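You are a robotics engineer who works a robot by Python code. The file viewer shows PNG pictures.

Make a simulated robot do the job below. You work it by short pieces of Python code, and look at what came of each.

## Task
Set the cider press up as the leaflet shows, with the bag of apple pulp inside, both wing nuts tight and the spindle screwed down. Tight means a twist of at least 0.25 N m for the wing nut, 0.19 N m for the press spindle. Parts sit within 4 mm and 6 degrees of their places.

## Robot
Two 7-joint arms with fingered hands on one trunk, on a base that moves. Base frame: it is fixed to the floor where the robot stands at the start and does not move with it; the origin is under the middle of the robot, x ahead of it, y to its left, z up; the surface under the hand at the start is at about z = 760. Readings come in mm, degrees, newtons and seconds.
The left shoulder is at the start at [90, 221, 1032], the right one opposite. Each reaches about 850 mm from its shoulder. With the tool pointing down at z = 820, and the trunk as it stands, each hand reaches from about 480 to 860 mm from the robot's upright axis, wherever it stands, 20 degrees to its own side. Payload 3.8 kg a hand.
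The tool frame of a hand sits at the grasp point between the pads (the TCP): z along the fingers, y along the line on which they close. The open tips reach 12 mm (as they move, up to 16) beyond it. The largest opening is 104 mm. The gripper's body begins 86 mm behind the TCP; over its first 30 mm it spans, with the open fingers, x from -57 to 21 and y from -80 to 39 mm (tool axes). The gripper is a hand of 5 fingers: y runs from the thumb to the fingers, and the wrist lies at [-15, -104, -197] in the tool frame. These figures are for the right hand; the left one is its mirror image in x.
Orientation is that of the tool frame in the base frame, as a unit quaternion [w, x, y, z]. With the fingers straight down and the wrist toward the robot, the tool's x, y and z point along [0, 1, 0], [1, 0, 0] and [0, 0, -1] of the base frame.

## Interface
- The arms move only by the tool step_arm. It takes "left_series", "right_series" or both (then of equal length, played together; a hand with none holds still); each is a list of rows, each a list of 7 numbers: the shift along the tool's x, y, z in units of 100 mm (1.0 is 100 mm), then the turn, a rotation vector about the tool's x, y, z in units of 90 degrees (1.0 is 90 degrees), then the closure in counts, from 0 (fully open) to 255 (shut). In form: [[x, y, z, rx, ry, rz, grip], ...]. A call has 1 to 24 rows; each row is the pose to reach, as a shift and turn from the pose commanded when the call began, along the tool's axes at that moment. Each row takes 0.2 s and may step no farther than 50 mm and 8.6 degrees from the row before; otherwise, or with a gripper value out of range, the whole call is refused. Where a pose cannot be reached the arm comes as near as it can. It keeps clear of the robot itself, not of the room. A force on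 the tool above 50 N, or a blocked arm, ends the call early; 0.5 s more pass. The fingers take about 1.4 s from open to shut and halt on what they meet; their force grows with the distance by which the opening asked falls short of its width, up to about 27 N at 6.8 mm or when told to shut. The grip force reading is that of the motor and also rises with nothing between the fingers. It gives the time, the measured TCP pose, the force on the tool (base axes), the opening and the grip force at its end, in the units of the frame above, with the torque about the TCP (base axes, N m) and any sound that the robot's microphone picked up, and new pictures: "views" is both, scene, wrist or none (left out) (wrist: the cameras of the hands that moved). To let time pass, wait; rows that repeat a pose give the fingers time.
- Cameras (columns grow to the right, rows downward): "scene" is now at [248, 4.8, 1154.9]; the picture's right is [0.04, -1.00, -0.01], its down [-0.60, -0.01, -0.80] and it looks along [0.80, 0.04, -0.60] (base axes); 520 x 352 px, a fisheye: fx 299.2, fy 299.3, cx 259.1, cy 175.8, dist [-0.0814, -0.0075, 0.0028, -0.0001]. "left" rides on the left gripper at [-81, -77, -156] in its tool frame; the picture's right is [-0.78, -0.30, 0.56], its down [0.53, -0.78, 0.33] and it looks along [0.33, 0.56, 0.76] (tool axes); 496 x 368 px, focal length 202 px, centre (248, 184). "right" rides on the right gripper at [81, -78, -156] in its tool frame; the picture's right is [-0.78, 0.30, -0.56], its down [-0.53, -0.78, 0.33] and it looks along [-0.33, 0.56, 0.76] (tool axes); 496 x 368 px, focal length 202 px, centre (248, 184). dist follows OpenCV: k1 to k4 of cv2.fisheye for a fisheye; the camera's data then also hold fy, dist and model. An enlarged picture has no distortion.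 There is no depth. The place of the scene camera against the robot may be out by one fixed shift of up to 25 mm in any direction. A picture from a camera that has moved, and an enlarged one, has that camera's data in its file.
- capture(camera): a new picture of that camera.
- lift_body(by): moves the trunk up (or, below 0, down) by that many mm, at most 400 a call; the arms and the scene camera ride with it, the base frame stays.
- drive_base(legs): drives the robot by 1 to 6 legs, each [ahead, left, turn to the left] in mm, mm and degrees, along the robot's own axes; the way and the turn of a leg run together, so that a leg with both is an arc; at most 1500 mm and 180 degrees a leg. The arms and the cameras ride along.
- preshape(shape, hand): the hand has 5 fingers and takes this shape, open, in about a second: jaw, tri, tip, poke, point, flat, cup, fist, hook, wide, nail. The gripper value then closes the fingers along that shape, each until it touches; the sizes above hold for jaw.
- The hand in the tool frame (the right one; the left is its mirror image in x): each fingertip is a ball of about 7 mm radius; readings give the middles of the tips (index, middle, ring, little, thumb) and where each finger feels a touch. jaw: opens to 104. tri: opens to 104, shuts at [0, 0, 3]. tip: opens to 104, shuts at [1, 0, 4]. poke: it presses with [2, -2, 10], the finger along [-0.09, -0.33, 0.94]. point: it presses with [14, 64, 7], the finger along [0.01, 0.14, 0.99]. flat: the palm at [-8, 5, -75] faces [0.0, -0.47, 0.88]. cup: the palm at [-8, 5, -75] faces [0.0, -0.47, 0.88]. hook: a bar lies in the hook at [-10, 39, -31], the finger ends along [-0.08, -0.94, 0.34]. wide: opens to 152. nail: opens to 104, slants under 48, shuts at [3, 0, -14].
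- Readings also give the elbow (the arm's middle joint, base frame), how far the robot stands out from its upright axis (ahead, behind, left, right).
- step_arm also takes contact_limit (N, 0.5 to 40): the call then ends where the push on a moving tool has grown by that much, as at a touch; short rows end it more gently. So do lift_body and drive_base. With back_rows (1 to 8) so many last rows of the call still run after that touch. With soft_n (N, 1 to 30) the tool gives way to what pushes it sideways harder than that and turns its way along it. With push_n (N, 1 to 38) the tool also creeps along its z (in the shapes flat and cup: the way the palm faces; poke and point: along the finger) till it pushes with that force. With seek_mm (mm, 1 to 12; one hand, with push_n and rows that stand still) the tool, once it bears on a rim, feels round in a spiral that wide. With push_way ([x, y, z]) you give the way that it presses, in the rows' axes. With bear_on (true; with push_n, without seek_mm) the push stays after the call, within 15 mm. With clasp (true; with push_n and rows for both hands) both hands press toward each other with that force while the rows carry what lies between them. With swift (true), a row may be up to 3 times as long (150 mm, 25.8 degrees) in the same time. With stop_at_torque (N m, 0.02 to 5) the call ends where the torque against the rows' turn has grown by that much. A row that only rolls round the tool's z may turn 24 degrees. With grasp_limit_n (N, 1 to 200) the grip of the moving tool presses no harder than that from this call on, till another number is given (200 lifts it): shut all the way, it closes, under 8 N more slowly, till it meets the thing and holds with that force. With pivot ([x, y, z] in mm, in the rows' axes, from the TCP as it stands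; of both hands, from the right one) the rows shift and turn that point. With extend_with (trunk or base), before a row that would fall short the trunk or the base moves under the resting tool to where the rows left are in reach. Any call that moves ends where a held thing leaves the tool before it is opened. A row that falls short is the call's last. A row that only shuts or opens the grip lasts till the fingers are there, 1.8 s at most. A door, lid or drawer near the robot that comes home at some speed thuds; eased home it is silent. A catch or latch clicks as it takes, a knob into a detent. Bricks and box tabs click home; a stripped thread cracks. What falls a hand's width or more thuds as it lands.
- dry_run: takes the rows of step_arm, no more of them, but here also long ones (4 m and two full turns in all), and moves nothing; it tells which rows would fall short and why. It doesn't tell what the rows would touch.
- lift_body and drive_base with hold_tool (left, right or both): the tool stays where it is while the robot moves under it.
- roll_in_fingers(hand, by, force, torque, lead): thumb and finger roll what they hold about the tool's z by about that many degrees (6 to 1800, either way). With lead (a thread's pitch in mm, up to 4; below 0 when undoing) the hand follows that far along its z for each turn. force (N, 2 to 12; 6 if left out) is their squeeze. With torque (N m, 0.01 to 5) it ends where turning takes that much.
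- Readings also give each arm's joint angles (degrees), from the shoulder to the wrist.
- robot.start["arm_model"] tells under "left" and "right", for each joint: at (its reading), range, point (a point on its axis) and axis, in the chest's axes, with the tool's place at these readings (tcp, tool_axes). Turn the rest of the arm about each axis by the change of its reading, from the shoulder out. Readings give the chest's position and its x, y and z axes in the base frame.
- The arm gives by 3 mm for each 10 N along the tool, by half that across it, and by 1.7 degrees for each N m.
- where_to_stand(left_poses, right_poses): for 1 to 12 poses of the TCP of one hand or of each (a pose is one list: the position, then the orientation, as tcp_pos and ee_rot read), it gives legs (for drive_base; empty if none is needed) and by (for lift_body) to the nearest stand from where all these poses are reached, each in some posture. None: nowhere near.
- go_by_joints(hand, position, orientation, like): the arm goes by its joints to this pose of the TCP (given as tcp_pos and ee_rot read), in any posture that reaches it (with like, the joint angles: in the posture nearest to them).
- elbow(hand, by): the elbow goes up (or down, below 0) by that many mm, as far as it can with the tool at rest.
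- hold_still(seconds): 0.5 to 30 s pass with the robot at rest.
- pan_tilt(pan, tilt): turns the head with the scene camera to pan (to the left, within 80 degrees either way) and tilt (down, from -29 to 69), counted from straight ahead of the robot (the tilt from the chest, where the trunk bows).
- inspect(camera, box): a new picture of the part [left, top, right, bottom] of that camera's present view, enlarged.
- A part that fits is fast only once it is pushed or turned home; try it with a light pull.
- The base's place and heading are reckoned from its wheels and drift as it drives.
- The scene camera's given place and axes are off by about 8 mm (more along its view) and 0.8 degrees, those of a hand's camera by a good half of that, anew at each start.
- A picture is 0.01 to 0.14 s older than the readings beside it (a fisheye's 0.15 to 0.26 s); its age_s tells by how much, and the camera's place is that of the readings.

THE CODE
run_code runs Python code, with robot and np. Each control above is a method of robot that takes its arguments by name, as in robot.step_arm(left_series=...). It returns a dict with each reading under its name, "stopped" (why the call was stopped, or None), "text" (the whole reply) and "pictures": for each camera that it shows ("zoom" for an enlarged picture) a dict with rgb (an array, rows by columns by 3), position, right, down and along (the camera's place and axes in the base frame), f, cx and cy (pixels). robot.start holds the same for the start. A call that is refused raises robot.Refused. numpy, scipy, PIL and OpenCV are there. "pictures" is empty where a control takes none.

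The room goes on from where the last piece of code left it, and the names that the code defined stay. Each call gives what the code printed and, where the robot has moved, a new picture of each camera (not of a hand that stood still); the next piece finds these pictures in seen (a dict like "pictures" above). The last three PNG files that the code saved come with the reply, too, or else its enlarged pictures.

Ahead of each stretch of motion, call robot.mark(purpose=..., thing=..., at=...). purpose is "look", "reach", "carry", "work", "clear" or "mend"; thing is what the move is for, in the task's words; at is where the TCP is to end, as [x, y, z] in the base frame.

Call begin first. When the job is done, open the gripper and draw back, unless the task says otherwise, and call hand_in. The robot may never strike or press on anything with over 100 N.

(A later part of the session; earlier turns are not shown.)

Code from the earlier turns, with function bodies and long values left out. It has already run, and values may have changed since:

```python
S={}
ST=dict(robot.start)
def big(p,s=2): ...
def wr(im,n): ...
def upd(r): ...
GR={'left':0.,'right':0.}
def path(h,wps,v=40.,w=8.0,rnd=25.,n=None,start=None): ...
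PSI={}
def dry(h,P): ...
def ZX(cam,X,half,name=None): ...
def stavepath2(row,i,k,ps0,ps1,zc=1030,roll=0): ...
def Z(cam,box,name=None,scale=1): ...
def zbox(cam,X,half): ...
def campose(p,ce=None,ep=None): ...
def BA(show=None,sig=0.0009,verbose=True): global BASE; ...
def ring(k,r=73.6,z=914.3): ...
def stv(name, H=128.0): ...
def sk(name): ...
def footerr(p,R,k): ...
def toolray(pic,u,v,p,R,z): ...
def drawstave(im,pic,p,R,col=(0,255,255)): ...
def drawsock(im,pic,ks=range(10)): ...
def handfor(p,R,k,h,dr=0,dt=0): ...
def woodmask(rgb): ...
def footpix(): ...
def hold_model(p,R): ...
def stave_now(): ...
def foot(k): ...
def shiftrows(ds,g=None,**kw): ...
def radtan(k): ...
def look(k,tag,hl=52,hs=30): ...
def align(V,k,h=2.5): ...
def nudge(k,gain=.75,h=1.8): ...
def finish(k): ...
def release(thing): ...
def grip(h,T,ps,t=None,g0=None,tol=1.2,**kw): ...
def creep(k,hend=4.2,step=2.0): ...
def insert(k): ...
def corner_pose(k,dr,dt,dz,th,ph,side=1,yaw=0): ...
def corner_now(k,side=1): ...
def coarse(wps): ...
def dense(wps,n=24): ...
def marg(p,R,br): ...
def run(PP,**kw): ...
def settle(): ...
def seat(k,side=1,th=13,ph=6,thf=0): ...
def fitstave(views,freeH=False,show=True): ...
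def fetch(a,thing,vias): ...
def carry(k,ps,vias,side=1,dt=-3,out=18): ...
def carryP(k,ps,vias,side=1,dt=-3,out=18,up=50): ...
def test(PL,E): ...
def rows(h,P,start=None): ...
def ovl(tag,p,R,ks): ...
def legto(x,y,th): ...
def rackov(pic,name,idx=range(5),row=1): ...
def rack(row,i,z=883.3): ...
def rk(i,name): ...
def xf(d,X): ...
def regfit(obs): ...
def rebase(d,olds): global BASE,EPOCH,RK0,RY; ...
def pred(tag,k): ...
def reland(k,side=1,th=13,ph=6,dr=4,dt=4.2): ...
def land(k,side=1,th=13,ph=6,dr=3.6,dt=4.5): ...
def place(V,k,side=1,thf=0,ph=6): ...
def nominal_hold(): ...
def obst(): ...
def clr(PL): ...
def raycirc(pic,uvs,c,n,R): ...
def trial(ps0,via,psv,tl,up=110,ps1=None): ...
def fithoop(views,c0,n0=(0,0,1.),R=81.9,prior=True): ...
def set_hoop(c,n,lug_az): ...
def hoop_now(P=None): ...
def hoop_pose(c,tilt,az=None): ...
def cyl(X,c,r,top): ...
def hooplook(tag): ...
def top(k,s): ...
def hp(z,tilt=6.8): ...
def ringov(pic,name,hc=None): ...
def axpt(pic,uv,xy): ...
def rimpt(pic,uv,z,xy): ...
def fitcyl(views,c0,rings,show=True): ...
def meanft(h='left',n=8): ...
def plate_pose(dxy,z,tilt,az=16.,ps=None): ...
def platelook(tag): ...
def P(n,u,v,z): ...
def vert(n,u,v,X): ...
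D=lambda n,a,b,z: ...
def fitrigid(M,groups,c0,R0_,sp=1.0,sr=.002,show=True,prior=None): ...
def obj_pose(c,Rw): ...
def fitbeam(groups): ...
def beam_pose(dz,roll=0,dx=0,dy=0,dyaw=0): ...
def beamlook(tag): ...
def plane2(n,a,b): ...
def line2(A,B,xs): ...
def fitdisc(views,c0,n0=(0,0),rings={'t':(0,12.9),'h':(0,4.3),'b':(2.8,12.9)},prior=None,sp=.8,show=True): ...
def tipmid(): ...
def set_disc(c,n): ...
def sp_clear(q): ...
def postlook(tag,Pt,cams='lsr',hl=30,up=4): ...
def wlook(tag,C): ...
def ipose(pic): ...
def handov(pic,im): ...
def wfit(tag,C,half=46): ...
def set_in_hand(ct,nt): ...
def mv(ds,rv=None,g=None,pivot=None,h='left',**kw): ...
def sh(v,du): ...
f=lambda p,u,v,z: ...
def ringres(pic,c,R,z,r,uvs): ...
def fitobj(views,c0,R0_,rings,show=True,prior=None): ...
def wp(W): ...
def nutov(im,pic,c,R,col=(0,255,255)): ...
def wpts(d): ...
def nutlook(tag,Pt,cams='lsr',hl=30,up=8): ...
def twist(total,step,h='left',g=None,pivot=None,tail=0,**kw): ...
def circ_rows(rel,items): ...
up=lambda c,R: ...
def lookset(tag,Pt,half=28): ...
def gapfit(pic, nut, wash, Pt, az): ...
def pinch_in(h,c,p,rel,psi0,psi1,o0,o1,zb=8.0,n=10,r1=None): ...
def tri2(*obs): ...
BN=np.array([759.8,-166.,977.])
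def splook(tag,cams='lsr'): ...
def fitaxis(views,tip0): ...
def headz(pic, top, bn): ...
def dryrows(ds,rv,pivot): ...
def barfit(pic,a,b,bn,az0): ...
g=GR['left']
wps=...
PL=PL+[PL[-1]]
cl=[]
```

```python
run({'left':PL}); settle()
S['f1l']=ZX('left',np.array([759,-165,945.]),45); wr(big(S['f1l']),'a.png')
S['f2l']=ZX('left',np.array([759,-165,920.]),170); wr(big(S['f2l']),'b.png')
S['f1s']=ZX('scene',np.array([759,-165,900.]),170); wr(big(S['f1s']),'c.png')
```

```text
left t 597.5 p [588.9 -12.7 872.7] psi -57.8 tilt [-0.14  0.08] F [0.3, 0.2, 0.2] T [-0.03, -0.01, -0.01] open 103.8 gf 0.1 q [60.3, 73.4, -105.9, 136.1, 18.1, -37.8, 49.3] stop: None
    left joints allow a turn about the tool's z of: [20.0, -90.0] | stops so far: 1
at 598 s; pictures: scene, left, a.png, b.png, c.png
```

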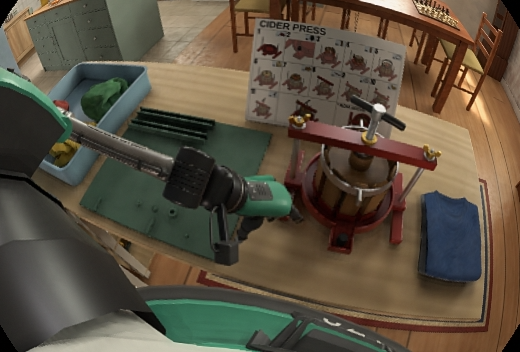

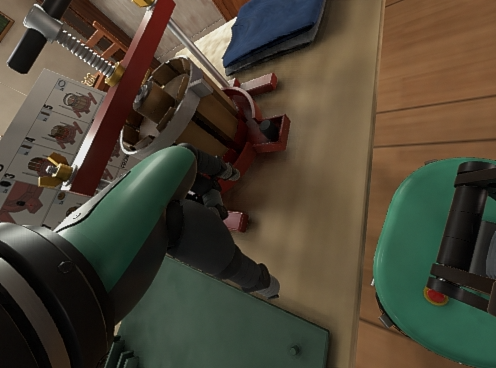

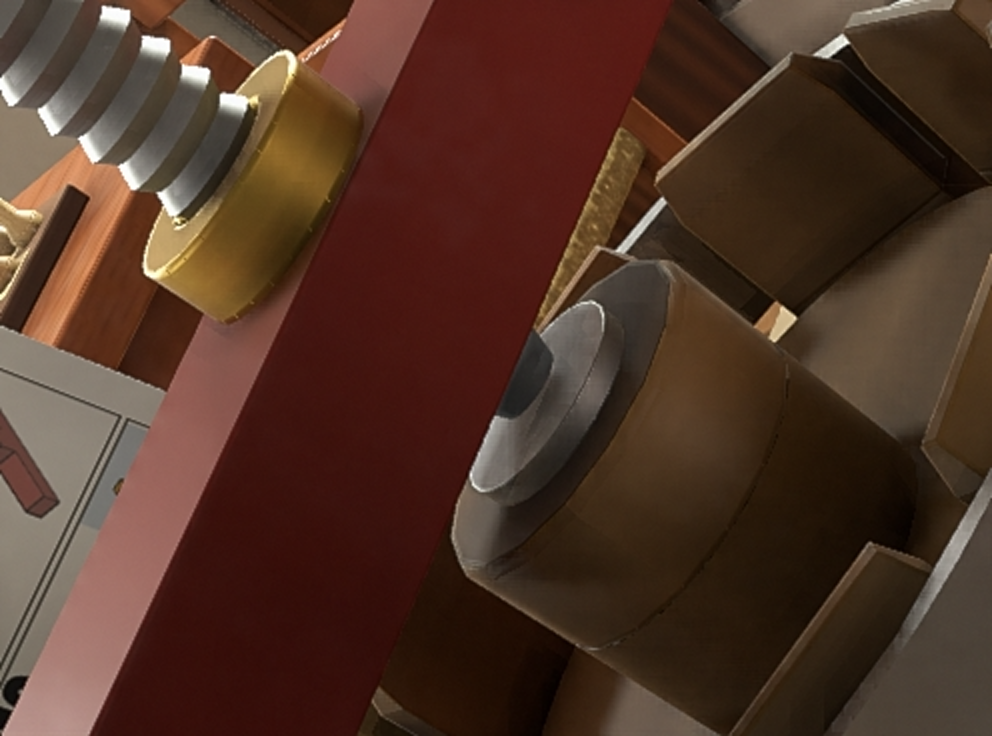

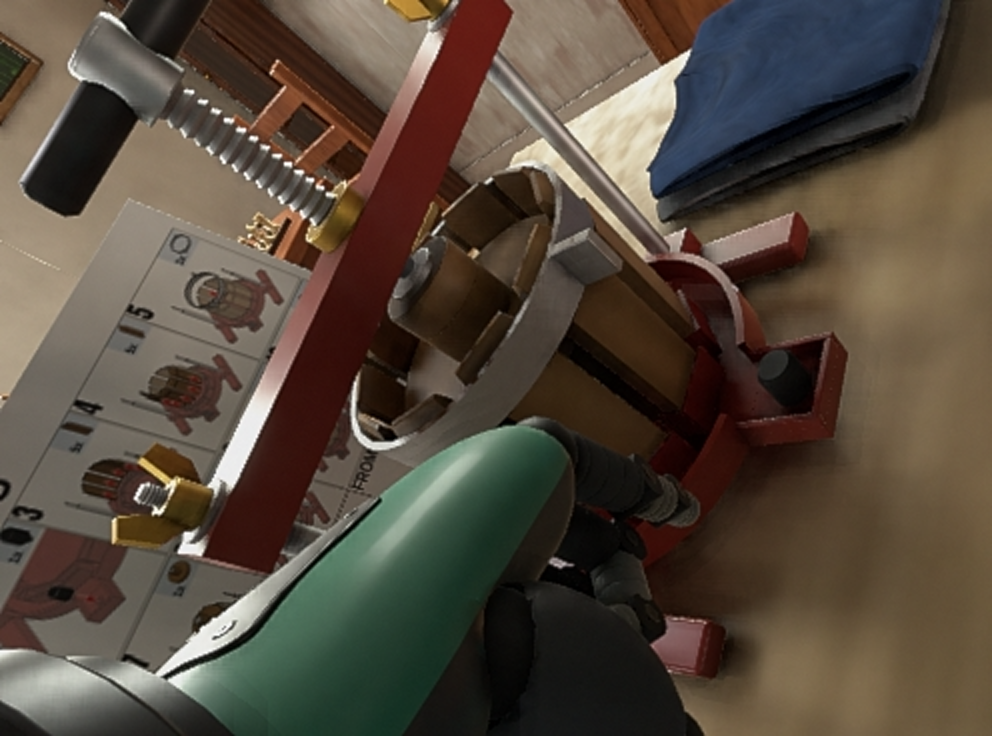

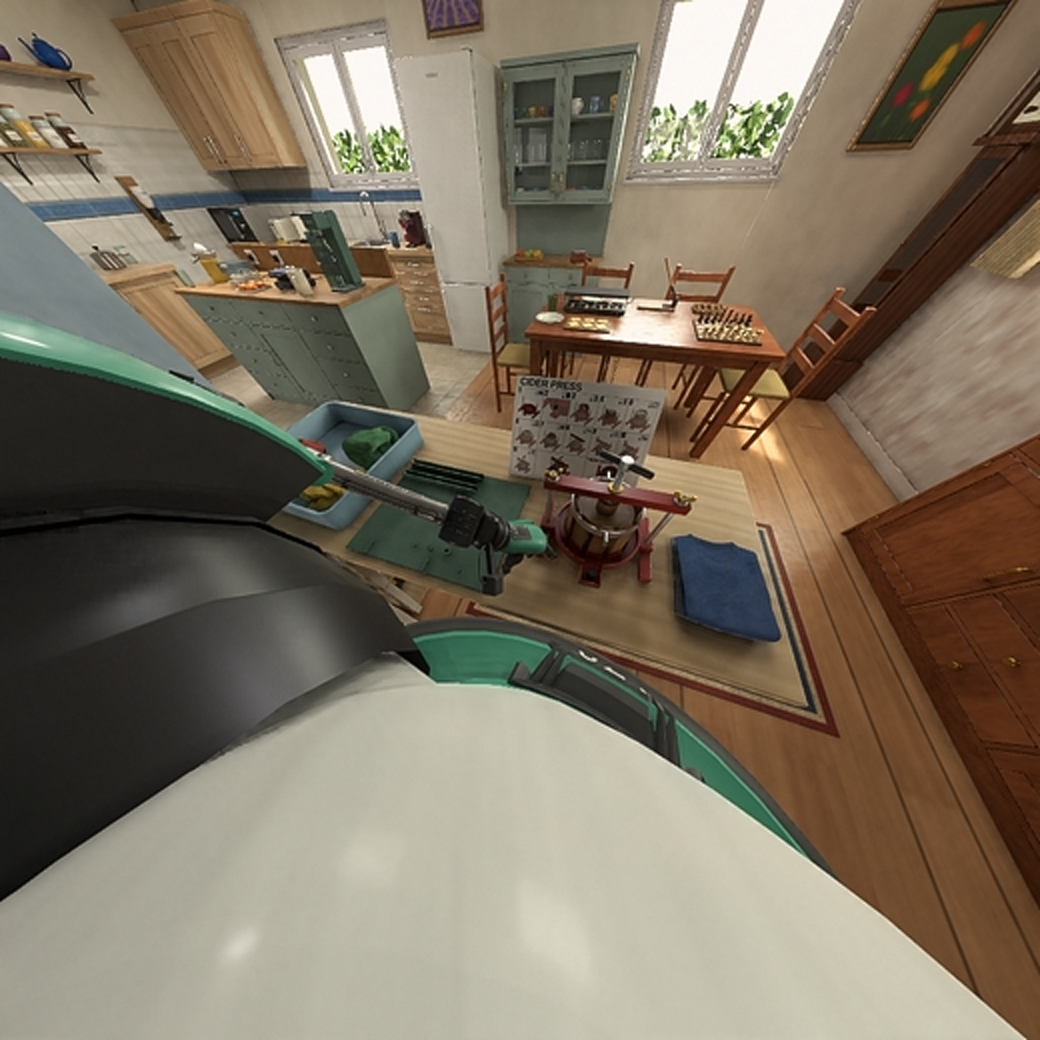

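```python
S['f2s']=Z('scene',[265,85,455,265]); wr(big(S['f2s']),'a.png')
S['f2r']=ZX('right',np.array([755,-165,910.]),150); wr(big(S['f2r']),'b.png')
S['f3s']=Z('scene',[300,165,390,255]); wr(big(S['f3s']),'c.png')
print(ST['left_opening'],ST['right_opening'],ST['right_tcp_pos'],ST['left_tcp_pos'])
```

```text
103.8 0.1 [583.8, -557.9, 1194.4] [589.0, -12.8, 872.8]
at 598 s; pictures: a.png, b.png, c.png
```

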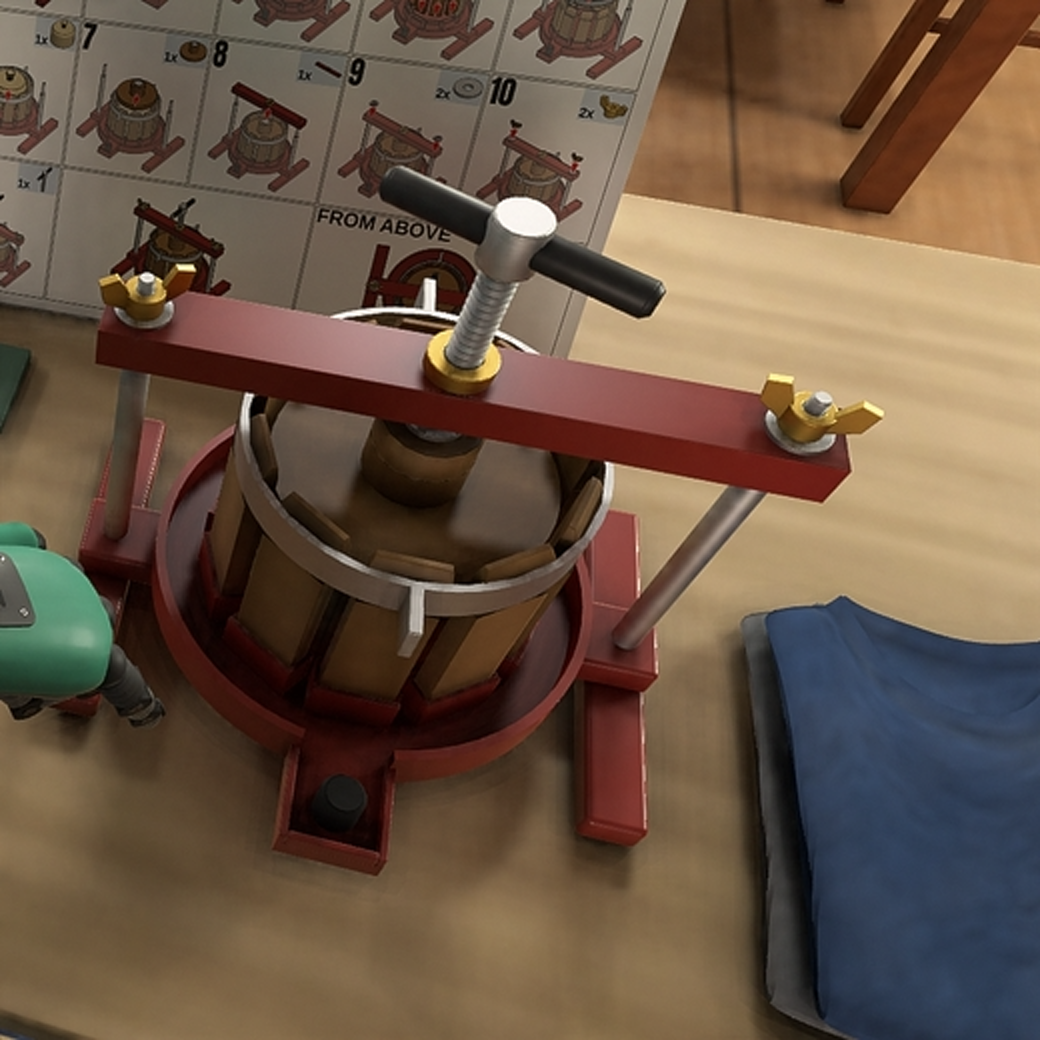

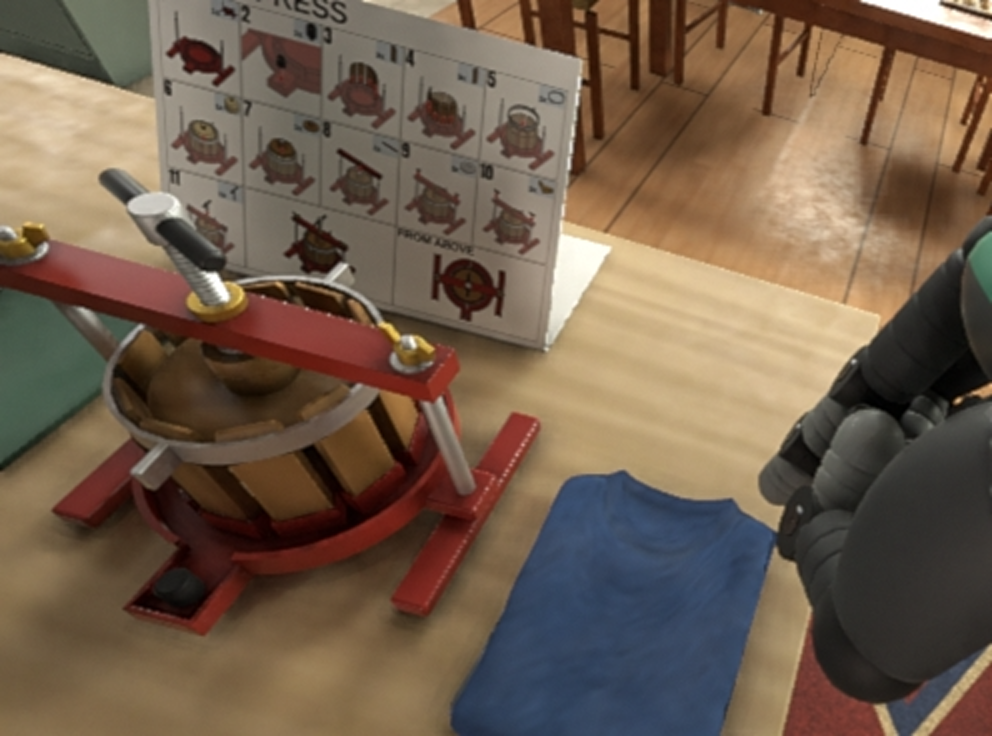

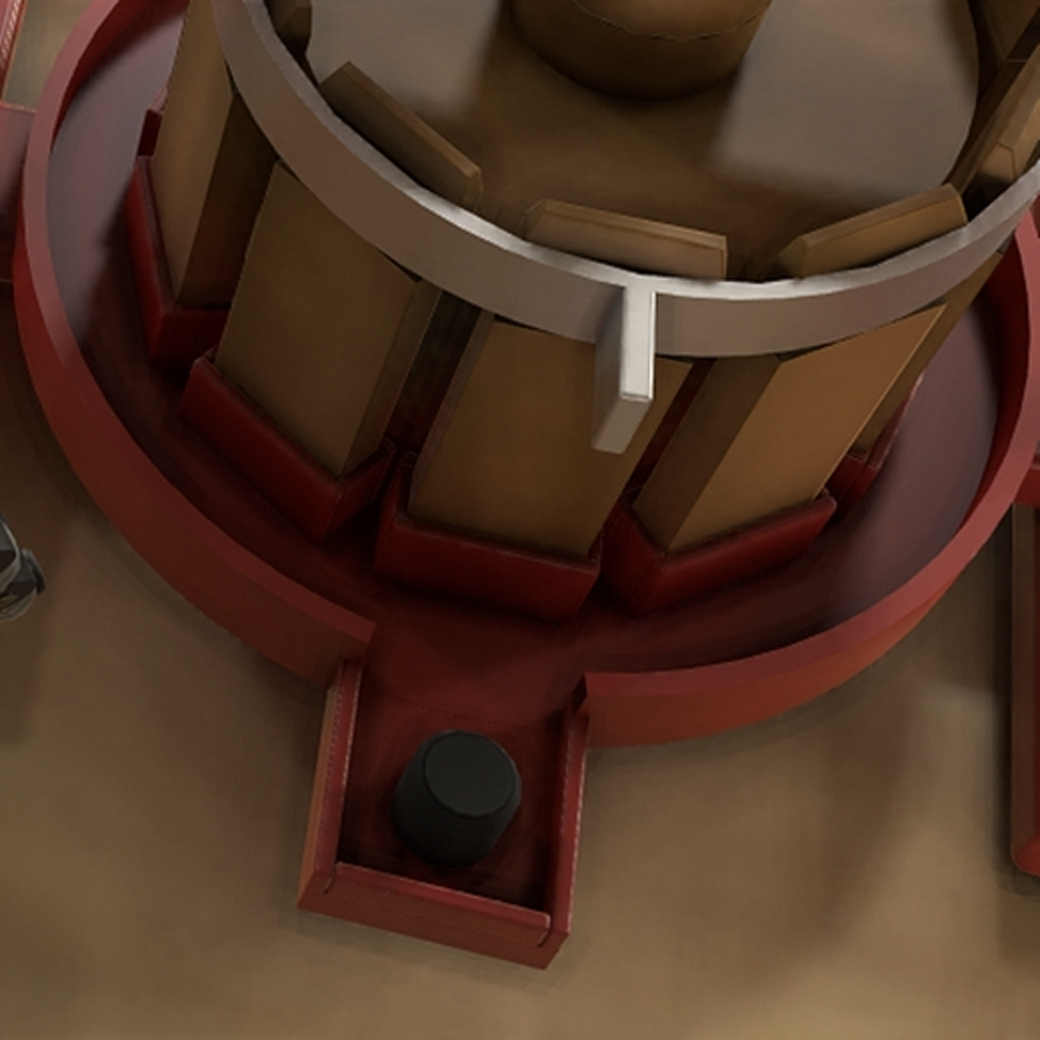

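```python
robot.mark(purpose='clear',thing='cider press',at=[584,-558,1194])
r=upd(robot.preshape(shape='jaw',hand='right')); print(ST['right_opening'],ST['left_opening'],r['stopped'])
```

```text
96.7 103.8 None
at 599 s; pictures: scene, right
```

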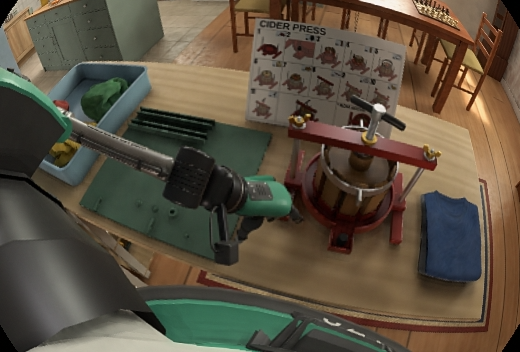

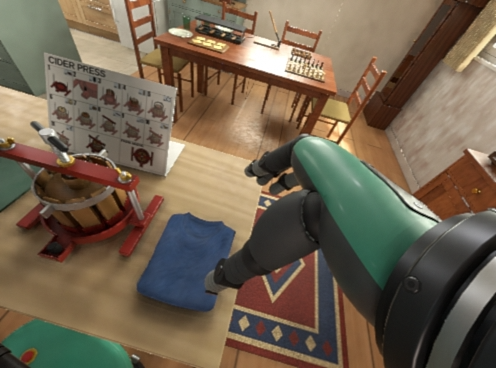

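Request:
hand_in()

```text
Handed in.
```

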